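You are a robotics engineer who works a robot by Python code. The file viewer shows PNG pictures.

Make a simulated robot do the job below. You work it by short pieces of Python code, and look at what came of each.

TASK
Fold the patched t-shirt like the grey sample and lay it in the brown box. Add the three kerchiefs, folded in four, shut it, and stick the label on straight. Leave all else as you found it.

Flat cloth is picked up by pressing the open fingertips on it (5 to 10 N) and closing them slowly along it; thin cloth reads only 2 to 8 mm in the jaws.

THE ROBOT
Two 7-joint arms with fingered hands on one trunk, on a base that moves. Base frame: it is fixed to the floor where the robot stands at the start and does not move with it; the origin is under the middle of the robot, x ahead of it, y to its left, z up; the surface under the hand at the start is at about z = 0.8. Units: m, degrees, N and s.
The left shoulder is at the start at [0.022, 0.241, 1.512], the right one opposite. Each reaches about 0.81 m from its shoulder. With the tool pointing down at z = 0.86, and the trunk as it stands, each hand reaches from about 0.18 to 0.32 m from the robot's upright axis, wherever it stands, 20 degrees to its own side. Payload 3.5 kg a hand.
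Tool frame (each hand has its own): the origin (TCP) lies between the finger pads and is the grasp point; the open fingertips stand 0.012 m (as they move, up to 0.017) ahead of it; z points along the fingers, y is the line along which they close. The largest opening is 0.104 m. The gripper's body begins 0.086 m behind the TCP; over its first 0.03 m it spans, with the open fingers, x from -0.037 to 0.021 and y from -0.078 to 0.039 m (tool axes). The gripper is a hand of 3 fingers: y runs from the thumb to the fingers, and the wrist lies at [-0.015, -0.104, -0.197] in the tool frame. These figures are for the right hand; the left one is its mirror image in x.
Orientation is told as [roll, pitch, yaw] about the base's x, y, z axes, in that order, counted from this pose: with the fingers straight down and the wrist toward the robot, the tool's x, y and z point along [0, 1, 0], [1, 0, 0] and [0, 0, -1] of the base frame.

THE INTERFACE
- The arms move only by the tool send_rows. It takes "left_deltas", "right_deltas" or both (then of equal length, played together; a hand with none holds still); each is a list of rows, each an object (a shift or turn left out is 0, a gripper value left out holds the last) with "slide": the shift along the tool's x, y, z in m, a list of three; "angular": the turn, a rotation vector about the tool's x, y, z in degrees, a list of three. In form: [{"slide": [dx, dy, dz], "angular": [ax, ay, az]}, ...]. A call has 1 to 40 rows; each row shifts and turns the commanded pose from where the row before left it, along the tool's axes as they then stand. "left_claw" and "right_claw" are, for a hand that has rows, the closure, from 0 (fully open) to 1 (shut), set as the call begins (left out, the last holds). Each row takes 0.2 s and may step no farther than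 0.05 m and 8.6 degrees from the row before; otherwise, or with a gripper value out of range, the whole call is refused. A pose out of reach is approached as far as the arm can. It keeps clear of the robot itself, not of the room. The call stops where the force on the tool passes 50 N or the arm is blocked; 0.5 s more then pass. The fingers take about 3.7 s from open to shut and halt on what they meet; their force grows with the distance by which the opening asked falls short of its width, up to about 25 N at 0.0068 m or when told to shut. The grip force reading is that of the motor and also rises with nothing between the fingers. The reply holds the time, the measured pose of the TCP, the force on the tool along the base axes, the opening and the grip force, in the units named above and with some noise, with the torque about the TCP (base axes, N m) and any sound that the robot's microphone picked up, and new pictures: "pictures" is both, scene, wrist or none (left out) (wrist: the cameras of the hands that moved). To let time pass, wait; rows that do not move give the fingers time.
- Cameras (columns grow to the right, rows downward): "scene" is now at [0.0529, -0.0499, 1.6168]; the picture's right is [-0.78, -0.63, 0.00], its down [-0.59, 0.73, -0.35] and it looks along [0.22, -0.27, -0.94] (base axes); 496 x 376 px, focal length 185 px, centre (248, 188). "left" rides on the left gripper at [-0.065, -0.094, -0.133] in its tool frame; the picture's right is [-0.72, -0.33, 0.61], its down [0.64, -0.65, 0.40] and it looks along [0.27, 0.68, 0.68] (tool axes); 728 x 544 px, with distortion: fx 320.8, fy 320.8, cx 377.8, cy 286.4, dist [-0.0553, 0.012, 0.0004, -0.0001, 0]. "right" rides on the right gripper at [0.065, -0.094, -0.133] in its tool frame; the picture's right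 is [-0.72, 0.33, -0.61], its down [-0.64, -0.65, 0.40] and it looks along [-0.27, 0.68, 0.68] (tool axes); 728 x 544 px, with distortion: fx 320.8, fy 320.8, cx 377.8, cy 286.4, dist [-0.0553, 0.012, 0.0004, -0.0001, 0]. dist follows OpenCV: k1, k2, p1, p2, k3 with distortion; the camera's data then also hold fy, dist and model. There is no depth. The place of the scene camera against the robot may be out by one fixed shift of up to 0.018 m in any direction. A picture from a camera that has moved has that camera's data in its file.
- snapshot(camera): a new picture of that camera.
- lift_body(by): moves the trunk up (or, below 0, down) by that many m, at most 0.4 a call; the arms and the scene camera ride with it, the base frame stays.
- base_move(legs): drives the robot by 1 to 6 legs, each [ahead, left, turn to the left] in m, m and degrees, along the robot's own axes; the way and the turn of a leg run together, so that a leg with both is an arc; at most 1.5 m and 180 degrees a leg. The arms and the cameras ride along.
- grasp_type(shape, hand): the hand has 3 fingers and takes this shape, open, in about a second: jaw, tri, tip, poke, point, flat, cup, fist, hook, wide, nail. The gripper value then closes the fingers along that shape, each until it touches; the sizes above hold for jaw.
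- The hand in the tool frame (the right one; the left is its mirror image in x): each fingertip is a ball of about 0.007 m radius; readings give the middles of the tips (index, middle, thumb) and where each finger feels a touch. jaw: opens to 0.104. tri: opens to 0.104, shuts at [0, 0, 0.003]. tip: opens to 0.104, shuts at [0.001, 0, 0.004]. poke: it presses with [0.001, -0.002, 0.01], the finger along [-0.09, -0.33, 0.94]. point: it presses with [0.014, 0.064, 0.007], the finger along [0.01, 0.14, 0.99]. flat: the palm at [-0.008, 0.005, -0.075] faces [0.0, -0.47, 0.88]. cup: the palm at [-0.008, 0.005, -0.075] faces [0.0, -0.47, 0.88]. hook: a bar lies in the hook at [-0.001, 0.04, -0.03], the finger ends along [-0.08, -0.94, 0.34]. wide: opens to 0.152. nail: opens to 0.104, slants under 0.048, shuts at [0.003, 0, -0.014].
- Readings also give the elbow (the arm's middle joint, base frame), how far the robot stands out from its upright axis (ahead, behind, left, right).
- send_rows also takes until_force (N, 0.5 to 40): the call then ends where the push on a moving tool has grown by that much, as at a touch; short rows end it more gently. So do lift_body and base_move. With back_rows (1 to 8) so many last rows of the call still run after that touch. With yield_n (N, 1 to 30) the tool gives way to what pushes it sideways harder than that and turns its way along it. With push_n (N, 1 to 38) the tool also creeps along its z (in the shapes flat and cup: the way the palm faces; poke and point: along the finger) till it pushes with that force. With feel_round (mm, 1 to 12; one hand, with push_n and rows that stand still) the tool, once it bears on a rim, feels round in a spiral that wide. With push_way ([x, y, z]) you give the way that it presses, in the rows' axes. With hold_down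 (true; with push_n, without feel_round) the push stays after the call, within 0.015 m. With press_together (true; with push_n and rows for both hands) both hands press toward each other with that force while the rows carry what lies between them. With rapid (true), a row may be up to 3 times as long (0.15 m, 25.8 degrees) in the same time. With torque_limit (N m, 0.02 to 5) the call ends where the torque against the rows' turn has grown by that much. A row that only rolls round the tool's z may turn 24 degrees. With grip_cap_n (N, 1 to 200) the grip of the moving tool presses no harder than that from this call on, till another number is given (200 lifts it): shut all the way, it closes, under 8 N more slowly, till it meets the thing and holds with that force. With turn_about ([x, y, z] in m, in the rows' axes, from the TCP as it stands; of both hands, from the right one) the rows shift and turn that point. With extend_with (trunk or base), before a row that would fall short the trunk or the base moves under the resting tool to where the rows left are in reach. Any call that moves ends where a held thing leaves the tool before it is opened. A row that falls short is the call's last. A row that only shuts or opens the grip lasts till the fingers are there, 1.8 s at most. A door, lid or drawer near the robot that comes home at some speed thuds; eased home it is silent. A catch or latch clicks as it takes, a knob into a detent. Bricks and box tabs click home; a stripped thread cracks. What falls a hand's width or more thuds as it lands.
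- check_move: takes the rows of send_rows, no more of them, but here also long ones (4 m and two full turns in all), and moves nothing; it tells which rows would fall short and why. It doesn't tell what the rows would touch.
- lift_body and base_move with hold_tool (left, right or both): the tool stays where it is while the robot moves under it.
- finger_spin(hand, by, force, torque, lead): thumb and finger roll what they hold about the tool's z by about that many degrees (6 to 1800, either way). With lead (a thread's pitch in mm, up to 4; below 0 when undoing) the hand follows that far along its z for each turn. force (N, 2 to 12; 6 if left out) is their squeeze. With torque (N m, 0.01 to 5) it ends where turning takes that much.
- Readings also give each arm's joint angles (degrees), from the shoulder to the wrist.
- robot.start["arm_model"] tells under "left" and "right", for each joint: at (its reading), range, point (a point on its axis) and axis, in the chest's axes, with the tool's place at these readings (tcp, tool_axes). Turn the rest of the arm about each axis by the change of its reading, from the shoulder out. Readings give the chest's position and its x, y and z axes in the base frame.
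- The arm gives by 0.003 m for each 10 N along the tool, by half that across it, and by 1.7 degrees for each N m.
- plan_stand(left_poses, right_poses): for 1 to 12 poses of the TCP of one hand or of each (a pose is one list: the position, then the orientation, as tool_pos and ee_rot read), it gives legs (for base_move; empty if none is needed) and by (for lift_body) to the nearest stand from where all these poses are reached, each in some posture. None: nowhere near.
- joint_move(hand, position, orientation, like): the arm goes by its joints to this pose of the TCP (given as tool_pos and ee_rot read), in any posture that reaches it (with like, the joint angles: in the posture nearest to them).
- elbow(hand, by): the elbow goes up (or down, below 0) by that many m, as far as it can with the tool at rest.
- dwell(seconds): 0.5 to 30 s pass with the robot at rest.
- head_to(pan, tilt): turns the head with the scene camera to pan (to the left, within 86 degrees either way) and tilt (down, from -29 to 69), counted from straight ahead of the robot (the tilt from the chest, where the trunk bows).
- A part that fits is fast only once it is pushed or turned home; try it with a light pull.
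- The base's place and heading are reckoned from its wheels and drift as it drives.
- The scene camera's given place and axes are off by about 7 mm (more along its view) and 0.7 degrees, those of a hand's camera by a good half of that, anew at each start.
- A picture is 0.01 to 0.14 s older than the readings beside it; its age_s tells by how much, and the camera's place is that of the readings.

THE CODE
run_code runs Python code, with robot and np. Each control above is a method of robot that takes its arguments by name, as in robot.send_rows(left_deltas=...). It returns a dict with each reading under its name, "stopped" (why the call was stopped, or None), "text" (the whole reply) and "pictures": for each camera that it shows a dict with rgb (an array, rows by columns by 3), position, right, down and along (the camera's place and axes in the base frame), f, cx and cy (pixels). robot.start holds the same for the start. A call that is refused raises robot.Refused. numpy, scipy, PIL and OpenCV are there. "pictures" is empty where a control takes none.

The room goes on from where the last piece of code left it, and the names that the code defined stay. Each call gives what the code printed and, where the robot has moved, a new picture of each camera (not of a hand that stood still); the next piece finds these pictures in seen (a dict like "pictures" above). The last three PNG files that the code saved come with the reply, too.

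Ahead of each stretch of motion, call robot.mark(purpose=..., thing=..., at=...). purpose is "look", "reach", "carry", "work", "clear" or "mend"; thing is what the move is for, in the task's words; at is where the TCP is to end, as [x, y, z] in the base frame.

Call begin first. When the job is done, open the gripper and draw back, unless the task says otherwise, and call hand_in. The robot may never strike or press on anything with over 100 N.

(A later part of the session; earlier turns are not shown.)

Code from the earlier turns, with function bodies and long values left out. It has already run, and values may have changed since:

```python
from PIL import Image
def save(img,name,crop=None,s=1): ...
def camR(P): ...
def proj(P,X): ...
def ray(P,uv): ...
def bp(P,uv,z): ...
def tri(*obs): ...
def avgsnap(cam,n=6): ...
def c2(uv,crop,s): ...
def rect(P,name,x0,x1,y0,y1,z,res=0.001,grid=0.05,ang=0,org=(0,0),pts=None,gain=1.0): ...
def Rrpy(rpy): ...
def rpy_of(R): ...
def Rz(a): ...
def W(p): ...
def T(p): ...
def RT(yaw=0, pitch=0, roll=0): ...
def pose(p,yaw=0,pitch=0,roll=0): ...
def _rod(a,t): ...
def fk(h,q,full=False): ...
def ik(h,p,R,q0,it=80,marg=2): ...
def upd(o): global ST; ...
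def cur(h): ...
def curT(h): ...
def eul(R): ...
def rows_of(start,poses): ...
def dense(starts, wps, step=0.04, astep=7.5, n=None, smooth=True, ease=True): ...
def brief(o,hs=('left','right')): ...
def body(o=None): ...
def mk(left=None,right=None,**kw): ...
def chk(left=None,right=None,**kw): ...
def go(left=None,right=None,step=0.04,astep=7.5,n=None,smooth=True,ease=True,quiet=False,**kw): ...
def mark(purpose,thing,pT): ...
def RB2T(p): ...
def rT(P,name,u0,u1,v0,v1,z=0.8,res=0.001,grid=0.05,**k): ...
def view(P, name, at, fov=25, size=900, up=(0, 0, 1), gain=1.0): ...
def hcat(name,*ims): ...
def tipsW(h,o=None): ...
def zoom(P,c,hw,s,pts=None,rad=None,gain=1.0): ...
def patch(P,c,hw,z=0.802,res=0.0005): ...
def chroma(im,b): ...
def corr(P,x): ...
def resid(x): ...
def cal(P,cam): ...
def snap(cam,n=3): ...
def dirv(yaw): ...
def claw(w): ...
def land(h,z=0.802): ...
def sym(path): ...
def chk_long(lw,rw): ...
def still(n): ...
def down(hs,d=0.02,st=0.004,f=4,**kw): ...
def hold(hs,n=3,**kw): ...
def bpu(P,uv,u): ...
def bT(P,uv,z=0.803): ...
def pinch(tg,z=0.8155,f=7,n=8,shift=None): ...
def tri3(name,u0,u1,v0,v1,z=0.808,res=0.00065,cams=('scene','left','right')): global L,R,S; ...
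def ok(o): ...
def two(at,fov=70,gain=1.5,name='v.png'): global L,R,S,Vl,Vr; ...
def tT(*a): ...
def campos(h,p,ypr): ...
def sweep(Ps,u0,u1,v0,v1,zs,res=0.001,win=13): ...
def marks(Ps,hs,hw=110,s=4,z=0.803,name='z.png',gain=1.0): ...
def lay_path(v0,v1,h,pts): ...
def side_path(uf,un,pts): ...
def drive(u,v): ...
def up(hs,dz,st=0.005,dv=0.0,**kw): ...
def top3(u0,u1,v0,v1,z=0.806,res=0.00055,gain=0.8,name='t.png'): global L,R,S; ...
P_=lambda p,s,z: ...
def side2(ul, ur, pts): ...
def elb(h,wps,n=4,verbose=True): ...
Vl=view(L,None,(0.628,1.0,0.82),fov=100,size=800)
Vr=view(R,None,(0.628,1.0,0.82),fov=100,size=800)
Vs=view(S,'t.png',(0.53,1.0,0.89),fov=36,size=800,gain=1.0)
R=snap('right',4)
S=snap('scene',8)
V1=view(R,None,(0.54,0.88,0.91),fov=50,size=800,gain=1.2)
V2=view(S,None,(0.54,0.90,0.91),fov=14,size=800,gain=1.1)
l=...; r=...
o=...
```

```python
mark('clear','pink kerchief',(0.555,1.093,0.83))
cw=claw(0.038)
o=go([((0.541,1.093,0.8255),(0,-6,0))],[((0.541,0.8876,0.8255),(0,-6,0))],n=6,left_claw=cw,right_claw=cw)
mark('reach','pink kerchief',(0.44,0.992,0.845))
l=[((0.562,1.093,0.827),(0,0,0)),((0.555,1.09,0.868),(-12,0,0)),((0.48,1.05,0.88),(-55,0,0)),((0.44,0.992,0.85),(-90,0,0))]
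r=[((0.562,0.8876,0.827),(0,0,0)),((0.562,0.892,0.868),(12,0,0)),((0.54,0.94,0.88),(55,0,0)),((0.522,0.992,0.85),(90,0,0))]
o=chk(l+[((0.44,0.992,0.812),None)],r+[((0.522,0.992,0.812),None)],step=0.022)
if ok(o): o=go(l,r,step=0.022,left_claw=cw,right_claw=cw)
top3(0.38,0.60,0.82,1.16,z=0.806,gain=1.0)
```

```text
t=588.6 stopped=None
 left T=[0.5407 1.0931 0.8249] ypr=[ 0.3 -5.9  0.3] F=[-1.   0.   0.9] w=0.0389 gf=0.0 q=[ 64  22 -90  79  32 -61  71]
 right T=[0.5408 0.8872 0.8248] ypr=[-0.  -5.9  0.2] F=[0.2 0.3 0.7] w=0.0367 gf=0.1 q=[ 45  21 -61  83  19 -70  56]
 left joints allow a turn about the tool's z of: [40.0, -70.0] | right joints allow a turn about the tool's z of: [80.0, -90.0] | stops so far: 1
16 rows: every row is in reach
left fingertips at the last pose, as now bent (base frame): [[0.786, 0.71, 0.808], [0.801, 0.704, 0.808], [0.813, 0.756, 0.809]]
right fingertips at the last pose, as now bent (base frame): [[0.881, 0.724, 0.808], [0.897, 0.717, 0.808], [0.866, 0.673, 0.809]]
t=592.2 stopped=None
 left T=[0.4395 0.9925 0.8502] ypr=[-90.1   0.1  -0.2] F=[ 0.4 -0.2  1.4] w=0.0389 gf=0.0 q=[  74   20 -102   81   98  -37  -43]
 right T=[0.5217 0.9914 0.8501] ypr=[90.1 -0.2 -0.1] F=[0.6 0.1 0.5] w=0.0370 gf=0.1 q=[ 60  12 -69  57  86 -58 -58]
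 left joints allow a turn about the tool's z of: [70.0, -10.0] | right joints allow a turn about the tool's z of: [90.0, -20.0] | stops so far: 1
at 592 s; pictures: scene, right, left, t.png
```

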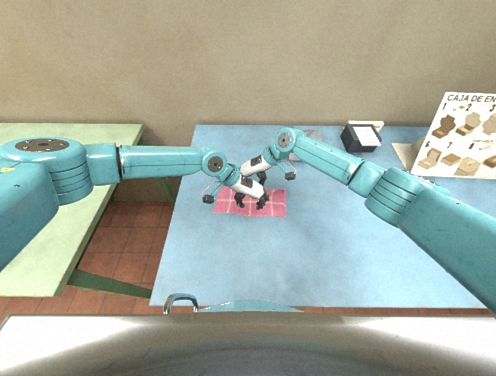

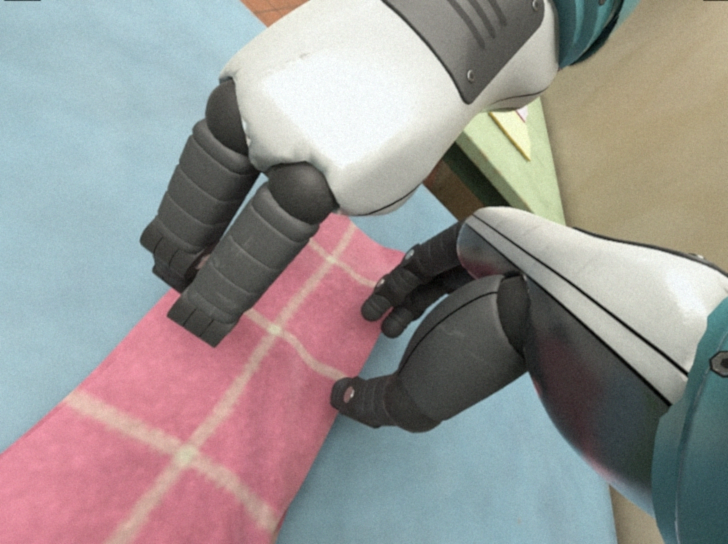

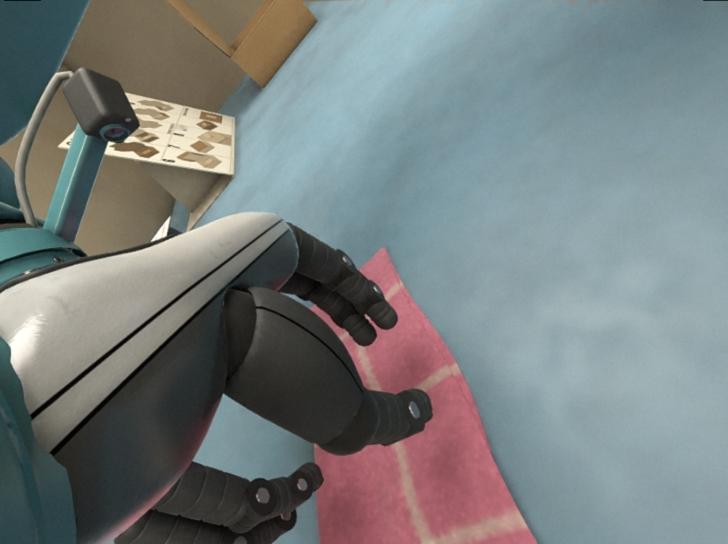

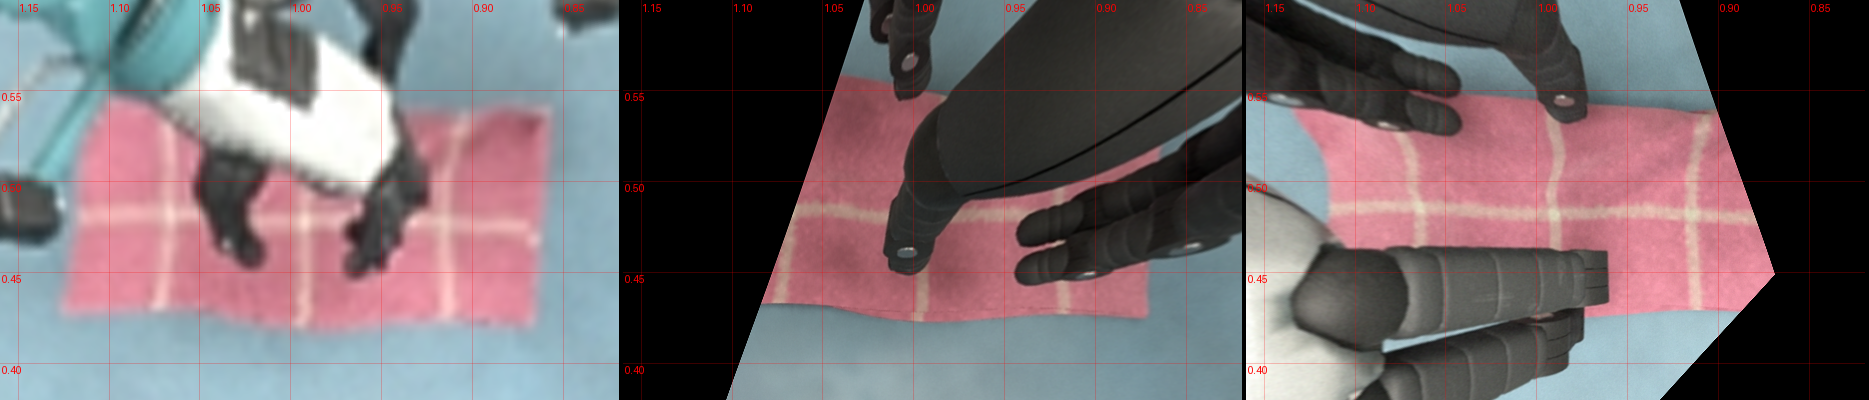

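```python
print(curT('left'), curT('right'))
```

```text
[0.4395 0.9925 0.8502] [0.5217 0.9914 0.8501]
at 592 s; pictures: none, as the robot has not moved
```

```python
top3(0.36,0.62,0.82,1.17,z=0.806,res=0.0006,gain=1.0)
two((0.485,0.993,0.805),fov=80,gain=1.2)
Image.fromarray(S['rgb']).resize((992,752),Image.LANCZOS).save('s.png')
```

```text
at 592 s; pictures: t.png, v.png, s.png
```

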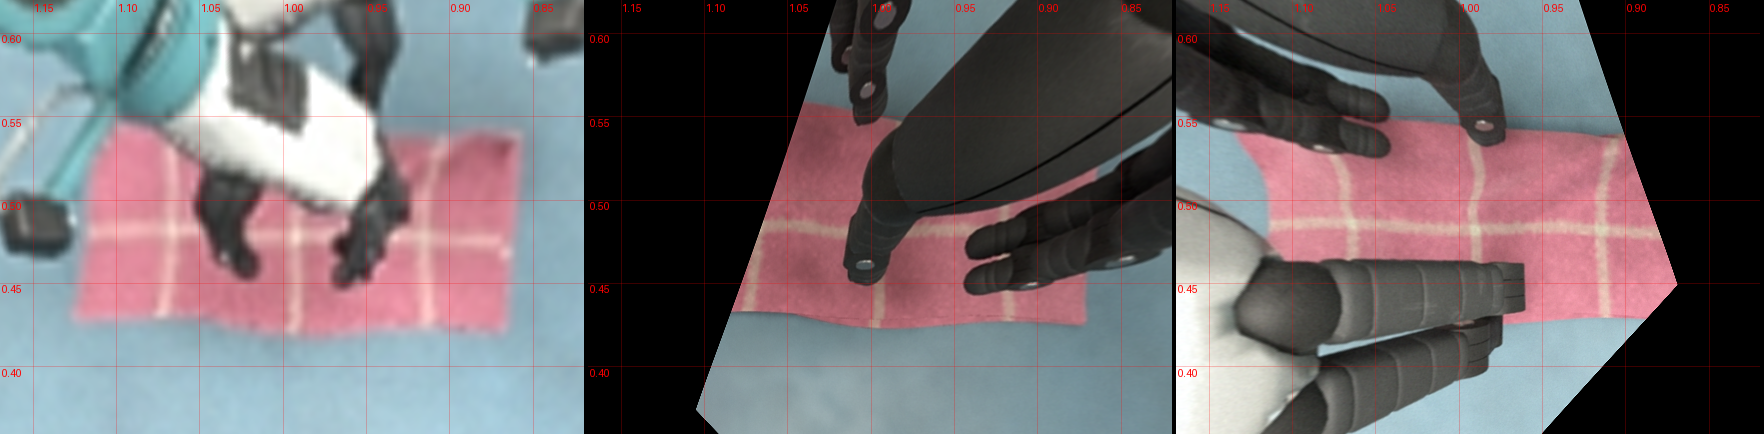

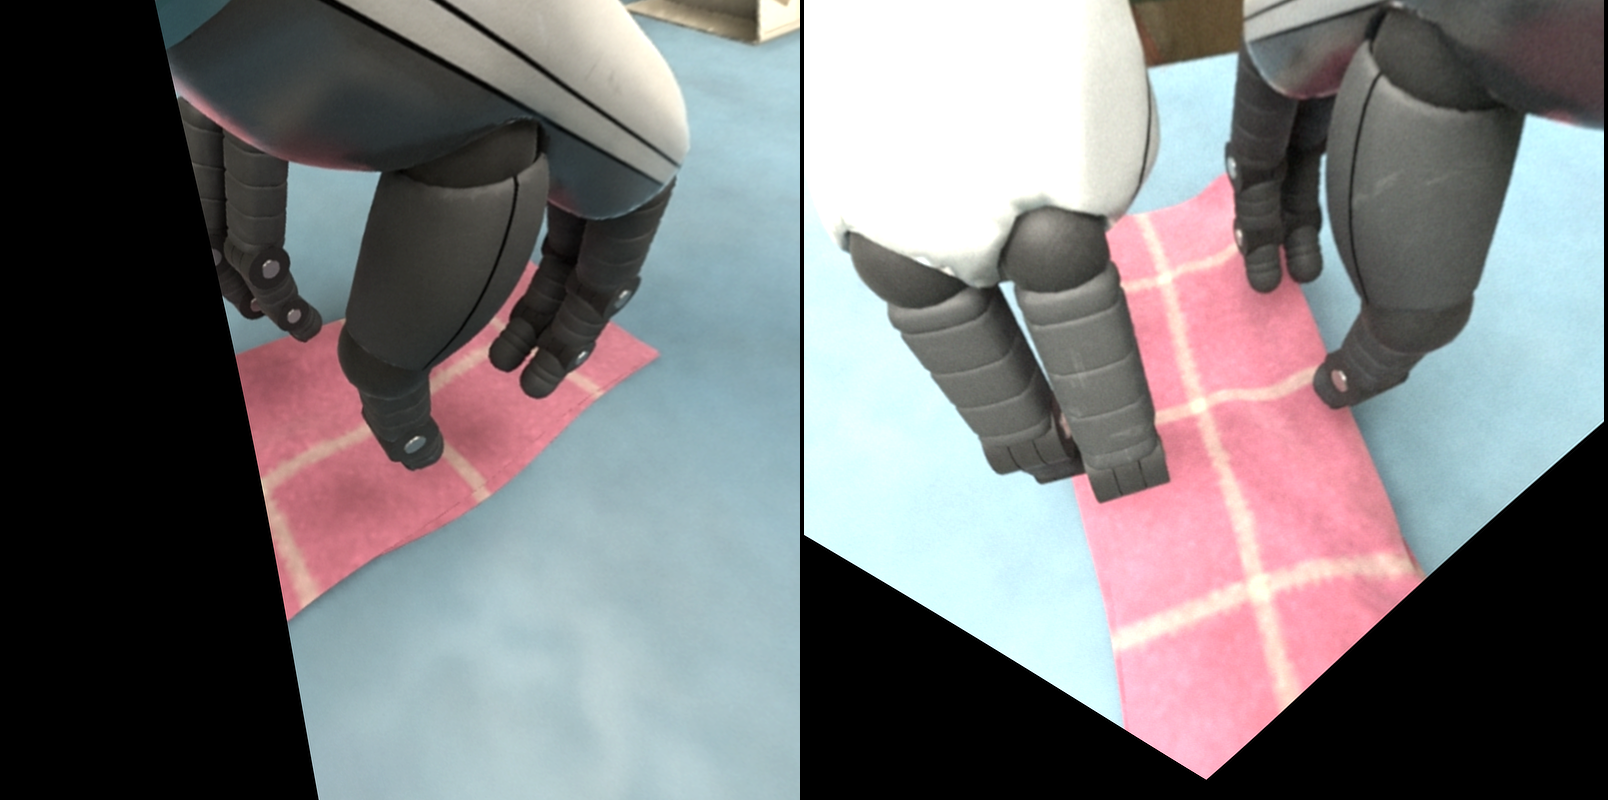

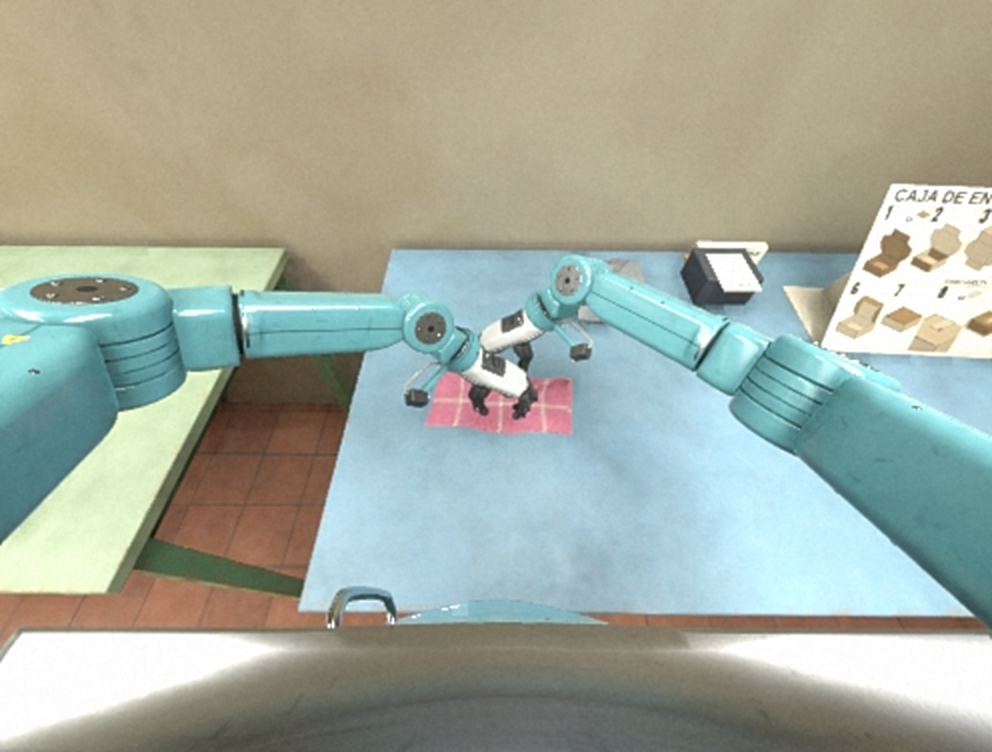

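```python
mark('reach','pink kerchief',(0.486,0.993,0.816))
o=go([((0.446,0.994,0.822),None)],[((0.526,0.992,0.822),None)],step=0.012,left_claw=cw,right_claw=cw)
if not o['stopped']:
    mark('work','pink kerchief',(0.486,0.993,0.84))
    o=pinch({'left':None,'right':None},z=0.816,f=7,n=10,shift={'left':(0.0015,0),'right':(-0.0015,0)})
    if not o['stopped']:
        pl,pr=curT('left'),curT('right')
        o=go([((pl[0],pl[1],0.842),None)],[((pr[0],pr[1],0.842),None)],step=0.005,left_claw=1,right_claw=1)
two((0.485,0.993,0.82),fov=80,gain=1.2)
```

```text
t=593.5 stopped=None
 left T=[0.4463 0.994  0.8217] ypr=[-90.1   0.1  -0.1] F=[-0.9  0.   1.1] w=0.0389 gf=0.0 q=[  70   18 -102   74  102  -36  -49]
 right T=[0.5258 0.9925 0.8215] ypr=[90.1 -0.1 -0.1] F=[ 0.5 -0.1  0.8] w=0.0370 gf=0.1 q=[ 59   8 -68  48  87 -57 -65]
 left joints allow a turn about the tool's z of: [50.0, -10.0] | right joints allow a turn about the tool's z of: [90.0, -10.0] | stops so far: 1
pressed [('left', 0.8123, 7.5, 0.0395), ('right', 0.8129, 5.2, 0.037)]
t=597.7 stopped=None
 left T=[0.4482 0.9919 0.8131] ypr=[-90.    0.3   0.1] F=[ 0.5 -0.4  6. ] w=0.0000 gf=24.6 q=[  69   17 -101   72  102  -36  -51]
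 right T=[0.5248 0.9938 0.8141] ypr=[90.1  0.1 -0.2] F=[-0.1 -0.2  8.8] w=0.0000 gf=24.9 q=[ 58   7 -68  46  88 -56 -67]
 left_mean force: [0.05, 0.34, 6.97] | right_mean force: [0.02, -0.13, 7.54] | left joints allow a turn about the tool's z of: [50.0, -10.0] | right joints allow a turn about the tool's z of: [90.0, -10.0] | stops so far: 1
t=599.9 stopped=None
 left T=[0.448  0.9934 0.8387] ypr=[-90.1   0.1  -0.1] F=[ 0.  -0.5  0. ] w=0.0000 gf=24.7 q=[  72   19 -101   77  100  -38  -46]
 right T=[0.5243 0.992  0.838 ] ypr=[90.1 -0.2 -0.1] F=[-0.1 -0.2  0.3] w=0.0000 gf=25.1 q=[ 59  10 -68  53  86 -58 -61]
 left joints allow a turn about the tool's z of: [60.0, -10.0] | right joints allow a turn about the tool's z of: [90.0, -20.0] | stops so far: 1
at 600 s; pictures: scene, right, left, v.png
```

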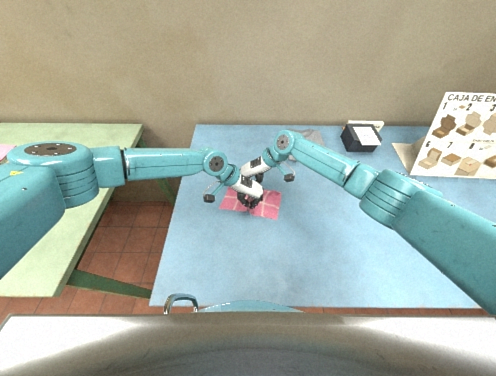

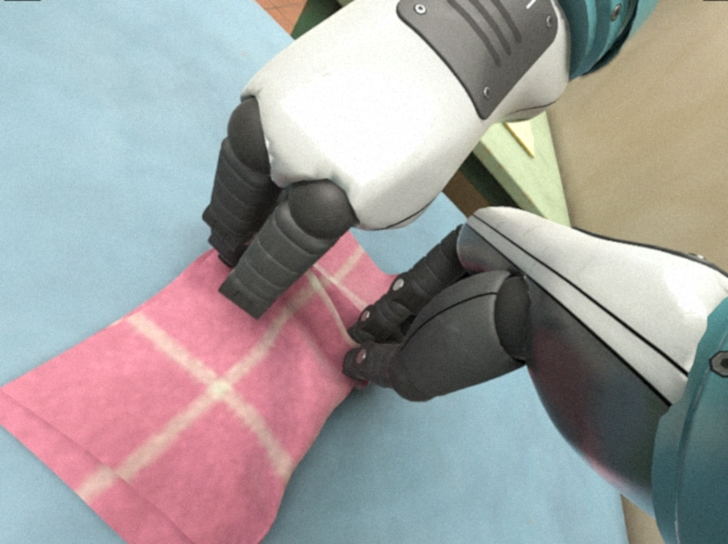

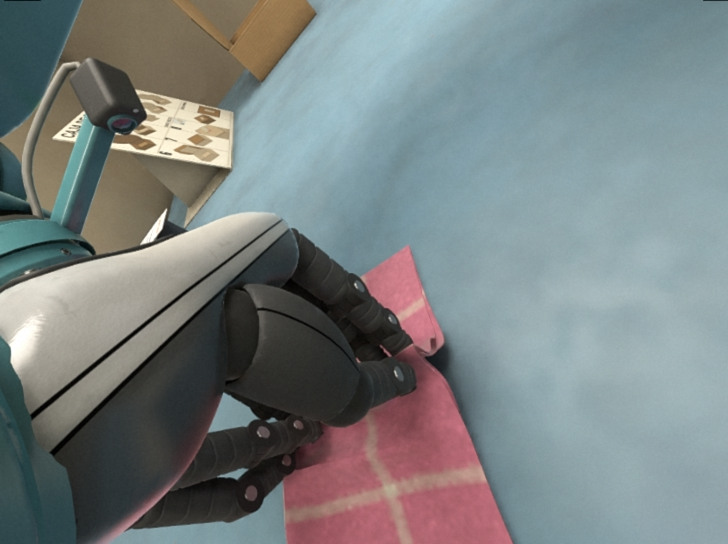

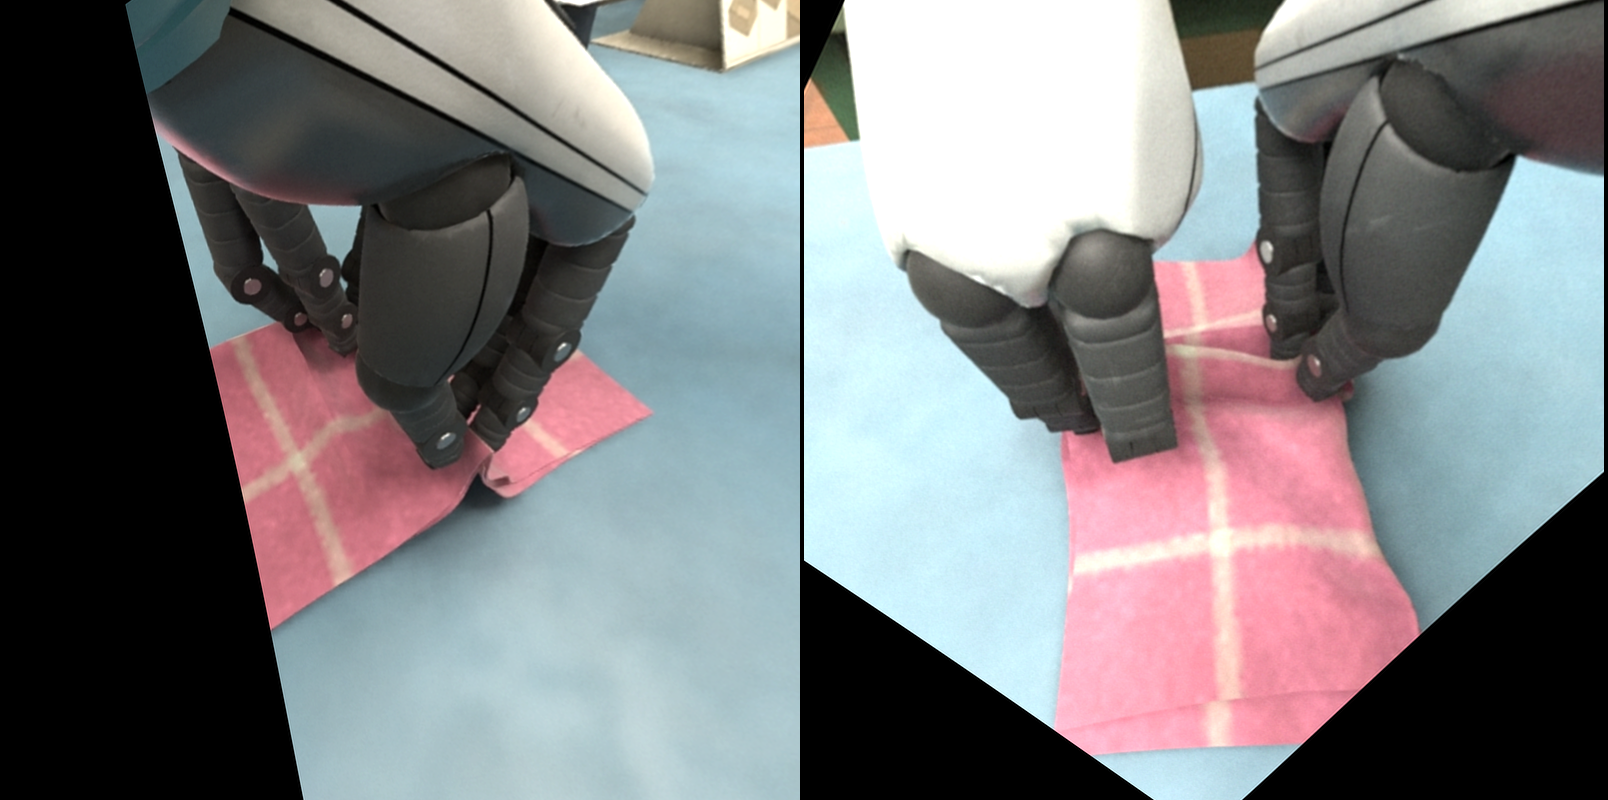

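```python
mark('carry','pink kerchief',(0.486,0.993,1.06))
wl=[((0.448,0.9935,0.90),None),((0.448,0.9935,1.06),None)]; wr=[((0.5245,0.992,0.90),None),((0.5245,0.992,1.06),None)]
o=go(wl,wr,step=0.016,left_claw=1,right_claw=1)
two((0.485,0.993,0.99),fov=80,gain=1.2)
view(S,'s.png',(0.485,0.993,0.99),fov=50,size=800)
```

```text
t=603.1 stopped=None
 left T=[0.4478 0.9939 1.0607] ypr=[-90.    0.1  -0.1] F=[-0.1  0.4 -0.5] w=0.0000 gf=25.5 q=[ 96  26 -94  96 108 -53 -28]
 right T=[0.5247 0.9916 1.06  ] ypr=[90.1 -0.1 -0.1] F=[0.1 0.7 0.2] w=0.0000 gf=25.2 q=[ 77  18 -63  76  90 -76 -37]
 left joints allow a turn about the tool's z of: [80.0, -160.0] | right joints allow a turn about the tool's z of: [90.0, -50.0] | stops so far: 1
at 604 s; pictures: scene, right, left, v.png, s.png
```

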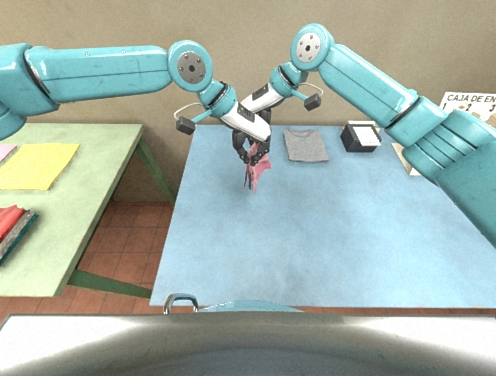

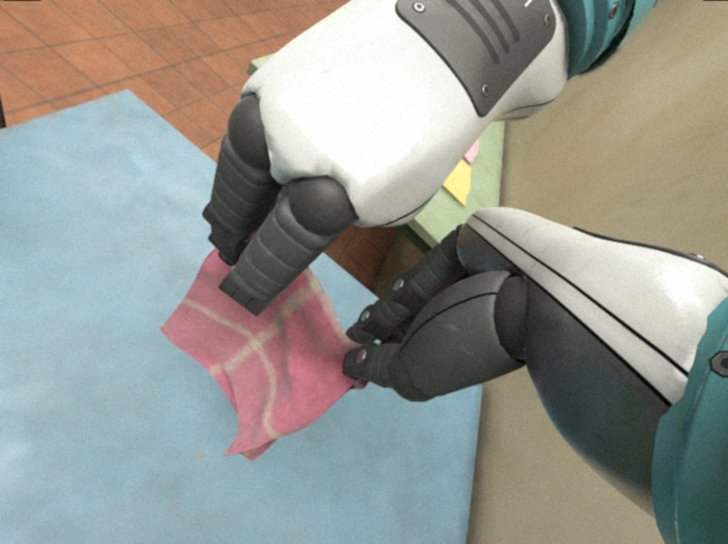

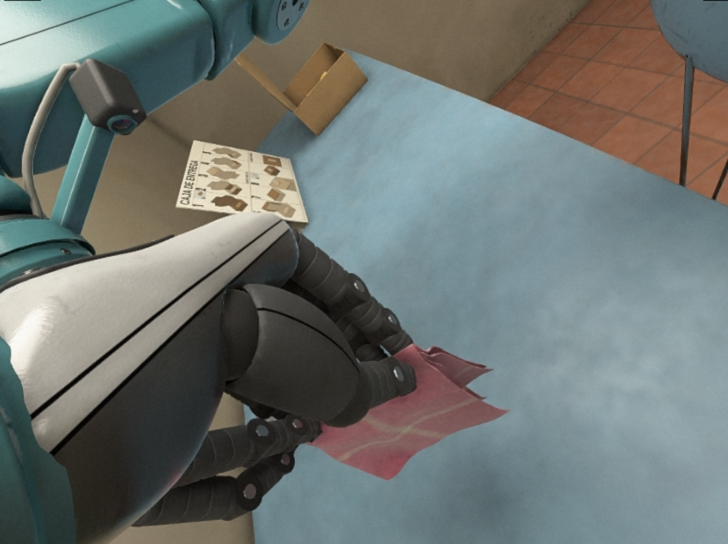

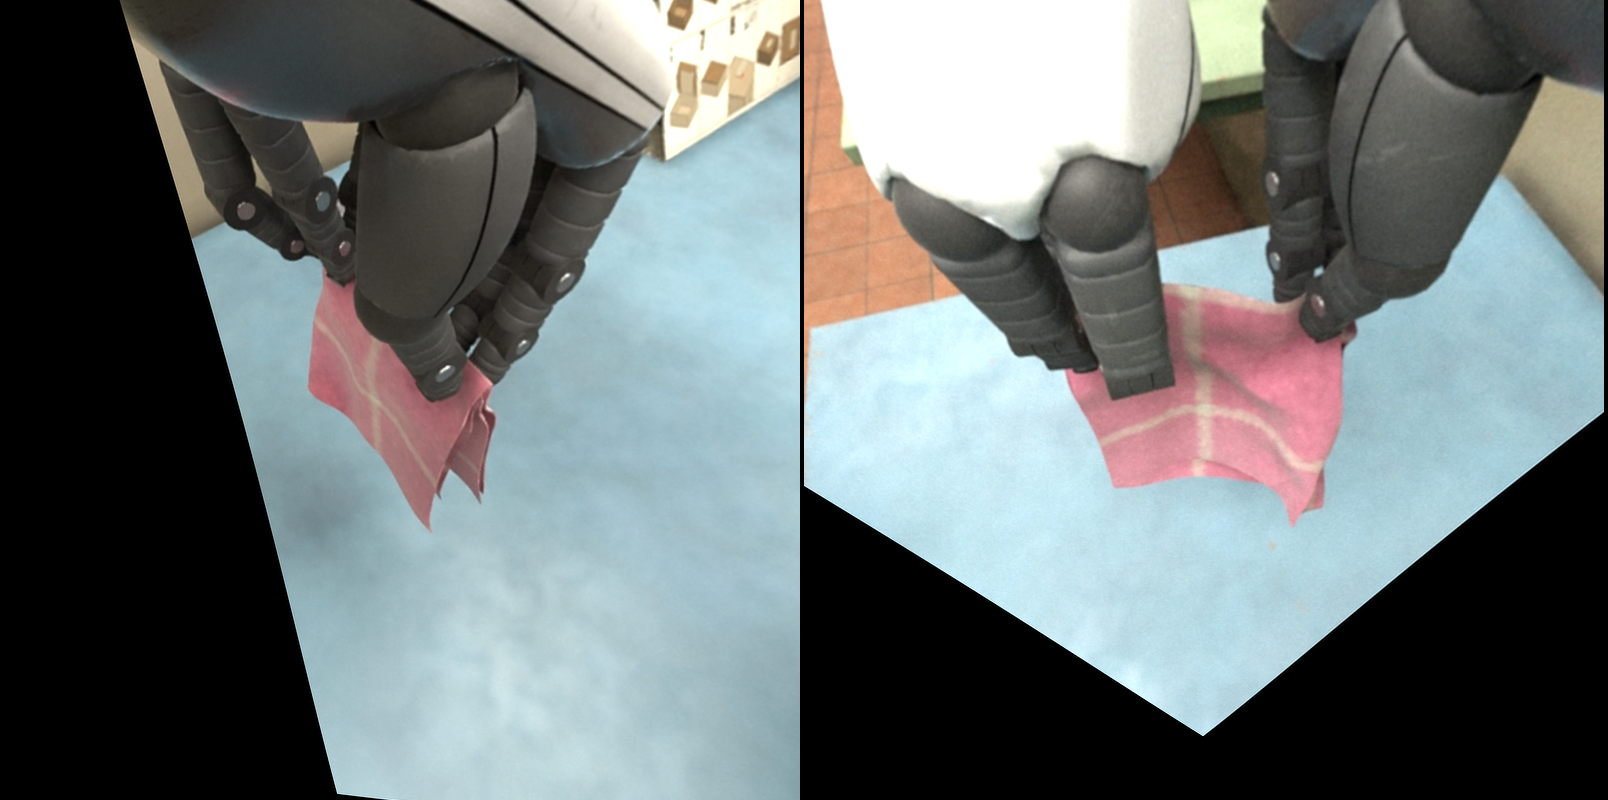

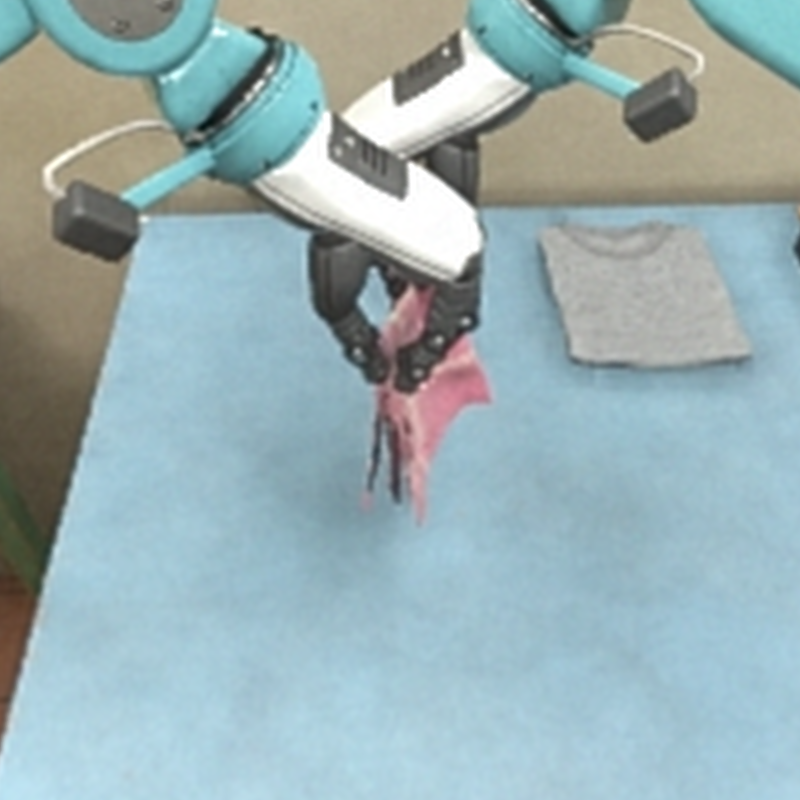

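```python
mark('carry','pink kerchief',(0.37,-0.13,1.06))
o=drive(-0.103,-0.135)
S=snap('scene',3);L=snap('left',2);R=snap('right',2)
ims=[]
for P in (S,L,R):
    rT(P,'t.png',0.2,0.56,-0.38,0.04,z=0.903,res=0.0007,gain=1.1); ims.append(np.array(Image.open('t.png')))
hcat('t.png',*ims)
two((0.37,-0.17,0.9),fov=90,gain=1.2)
```

```text
t=609.2 stopped=None
 left T=[ 0.3318 -0.0978  1.0603] ypr=[-89.8  -0.   -0.1] F=[-0.3  0.4 -0.1] w=0.0000 gf=24.7 q=[ 96  26 -94  96 108 -53 -29]
 right T=[ 0.4084 -0.0995  1.06  ] ypr=[90.4 -0.1 -0.1] F=[-0.1 -0.2  0.8] w=0.0000 gf=24.5 q=[ 77  18 -63  76  90 -76 -37]
 stops so far: 1
base T [-0.108 -0.106  0.   ] hd 2.3 chest T [-0.076 -0.108  1.272] axes [[0.927, -0.3663, -0.0804], [0.3676, 0.93, 0.0005], [0.0746, -0.03, 0.9968]] travel [-0.366, 0.388] out [0.58, 0.24, 0.41, 0.38] elbows [0.213 0.253 1.275] [ 0.24  -0.403  1.193]
at 610 s; pictures: scene, right, left, t.png, v.png
```

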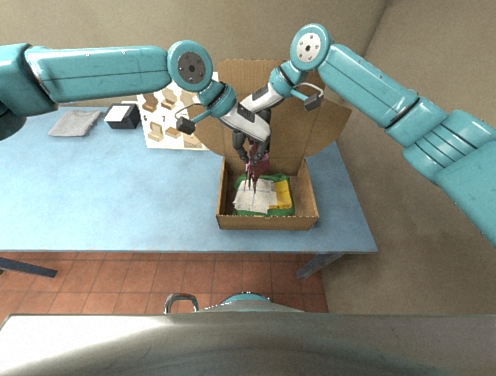

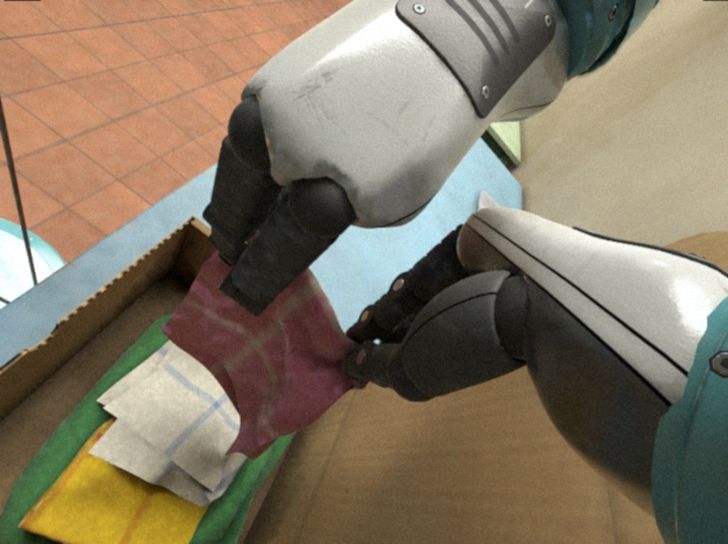

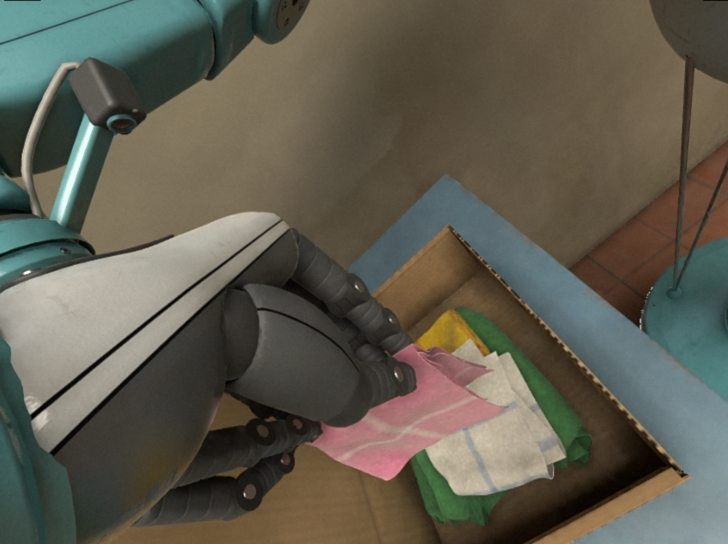

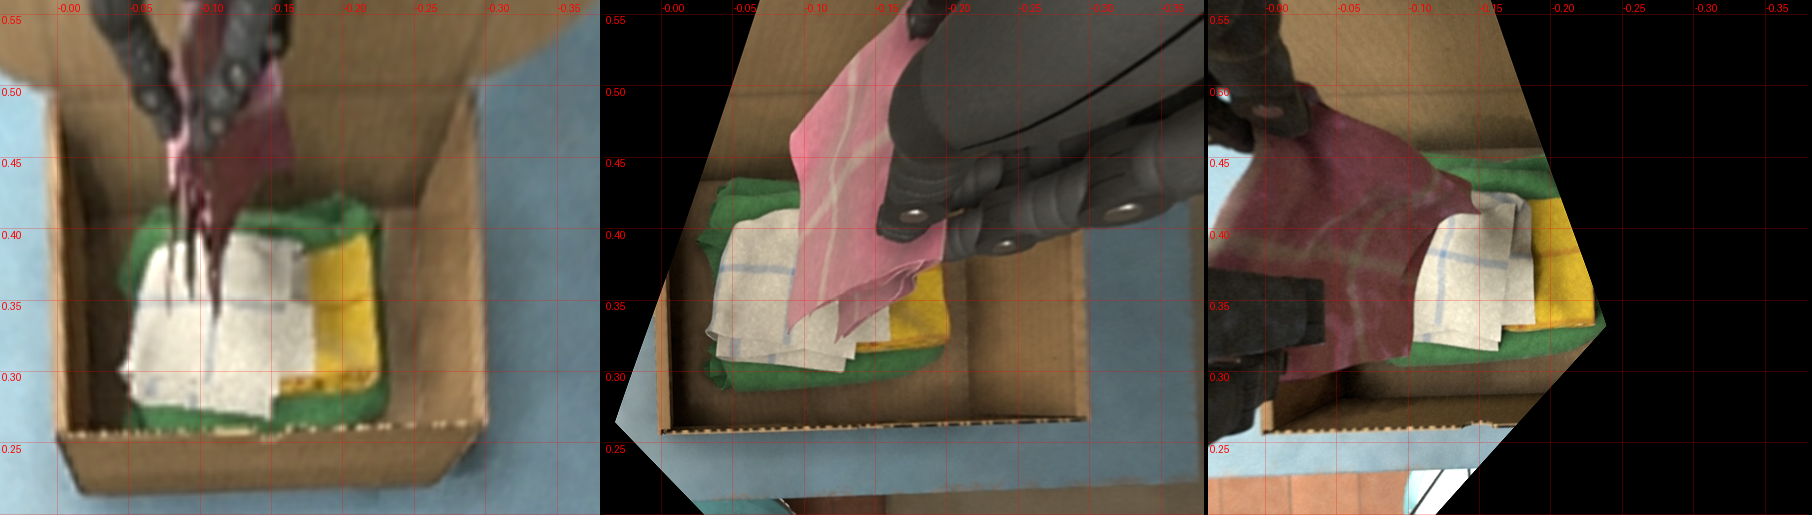

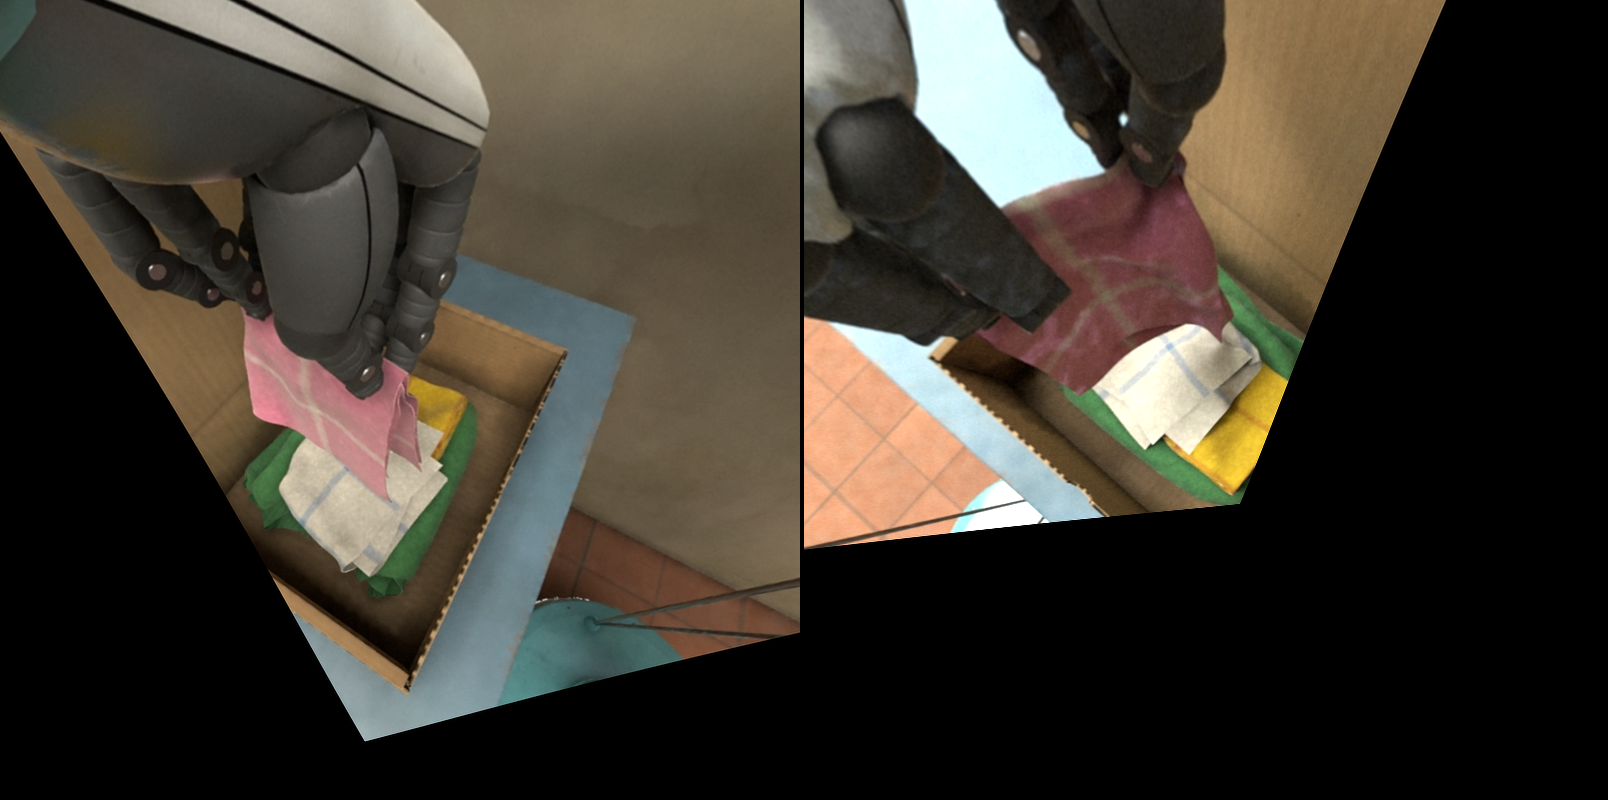

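```python
ims=[]
for P in (S,L,R):
    rT(P,'t.png',0.24,0.52,-0.32,0.02,z=0.853,res=0.00058,gain=1.2); ims.append(np.array(Image.open('t.png')))
hcat('t.png',*ims)
us,vs,Z,Q=sweep([L,R],0.28,0.48,-0.27,-0.03,np.arange(0.80,0.90,0.002))
np.set_printoptions(linewidth=220)
print('v    ',np.round(vs[::15],3))
for i in range(0,len(us),15): print(round(us[i],3),' '.join(('%.3f'%Z[i,j] if Q[i,j]>0.55 else '  -  ') for j in range(0,len(vs),15)))
# hanging corners
print(tT((L,(508,411)),(R,(161,330))) if False else '')
```

```text
v     [-0.03  -0.045 -0.06  -0.075 -0.09  -0.105 -0.12  -0.135 -0.15  -0.165 -0.18  -0.195 -0.21  -0.225 -0.24  -0.255]
0.48   -     -   0.828   -     -     -     -     -     -     -     -     -     -     -     -     -  
0.465 0.890   -     -     -     -     -     -     -     -     -     -     -     -     -     -     -  
0.45   -     -     -     -     -   0.868   -     -     -     -     -     -     -     -     -     -  
0.435   -     -     -     -     -     -     -     -     -     -     -     -     -     -     -     -  
0.42   -     -     -     -     -     -     -     -     -   0.860   -     -     -     -     -     -  
0.405   -     -     -     -     -     -     -     -     -     -     -     -     -     -     -     -  
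0.39   -     -     -     -     -     -     -     -     -     -     -     -     -     -     -     -  
0.375   -     -     -     -     -     -     -     -     -     -     -     -     -   0.850 0.850   -  
0.36 0.866 0.866   -     -     -   0.838   -     -     -     -     -     -     -   0.846 0.846   -  
0.345 0.896 0.896   -     -     -   0.840 0.840   -     -     -   0.850 0.850 0.848 0.848   -     -  
0.33   -     -     -     -   0.882 0.834 0.836   -   0.848 0.848   -     -   0.832   -     -   0.862
0.315   -     -     -     -   0.832 0.832 0.832 0.834 0.834   -   0.834 0.830   -     -     -     -  
0.3   -     -     -     -   0.830 0.832 0.832 0.834 0.834 0.836   -     -     -     -     -     -  
0.285 0.804   -     -     -   0.818 0.818 0.818 0.818   -     -     -     -     -     -     -     -
at 610 s; pictures: t.png
```

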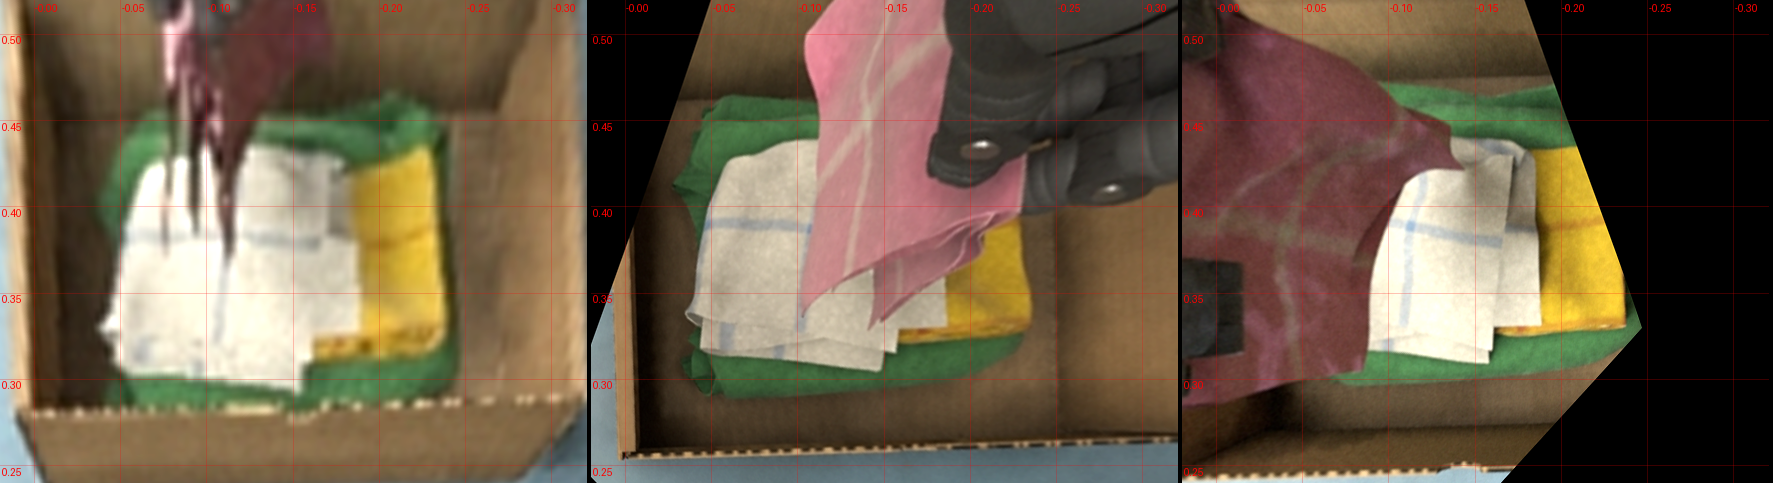

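```python
at=(0.37,-0.11,0.97)
Vl=view(L,None,at,fov=45,size=700,gain=1.4);Vr=view(R,None,at,fov=50,size=700,gain=2.0);Vs=view(S,None,at,fov=25,size=700,gain=1.3)
hcat('v.png',Vl,Vr,Vs)
print(tT((L,(493,370)),(R,(161,330))))
```

```text
(array([ 0.3146, -0.1105,  0.9329]), [array([ 0.1, -0.1]), array([0.1, 0. ])])
at 610 s; pictures: none, as the robot has not moved
```

View v.png

```text
The path v.png is not an absolute path, it should start with `/`. Maybe you meant /v.png?
```

```python
hcat('v2.png',Vl,Vr,Vs)
```

```text
at 610 s; pictures: none, as the robot has not moved
```

```python
import os
print(os.getcwd(), [ (f,os.path.getmtime(f)) for f in os.listdir('.') if f.endswith('.png')][-10:])
Image.fromarray(np.hstack([Vl['rgb'],Vr['rgb'],Vs['rgb']])).save('w.png')
```

```text
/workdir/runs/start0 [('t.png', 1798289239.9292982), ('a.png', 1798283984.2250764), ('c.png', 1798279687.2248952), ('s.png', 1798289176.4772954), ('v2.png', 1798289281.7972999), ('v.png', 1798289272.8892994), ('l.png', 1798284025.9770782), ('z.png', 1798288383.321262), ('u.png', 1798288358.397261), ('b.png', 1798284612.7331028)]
at 610 s; pictures: none, as the robot has not moved
```

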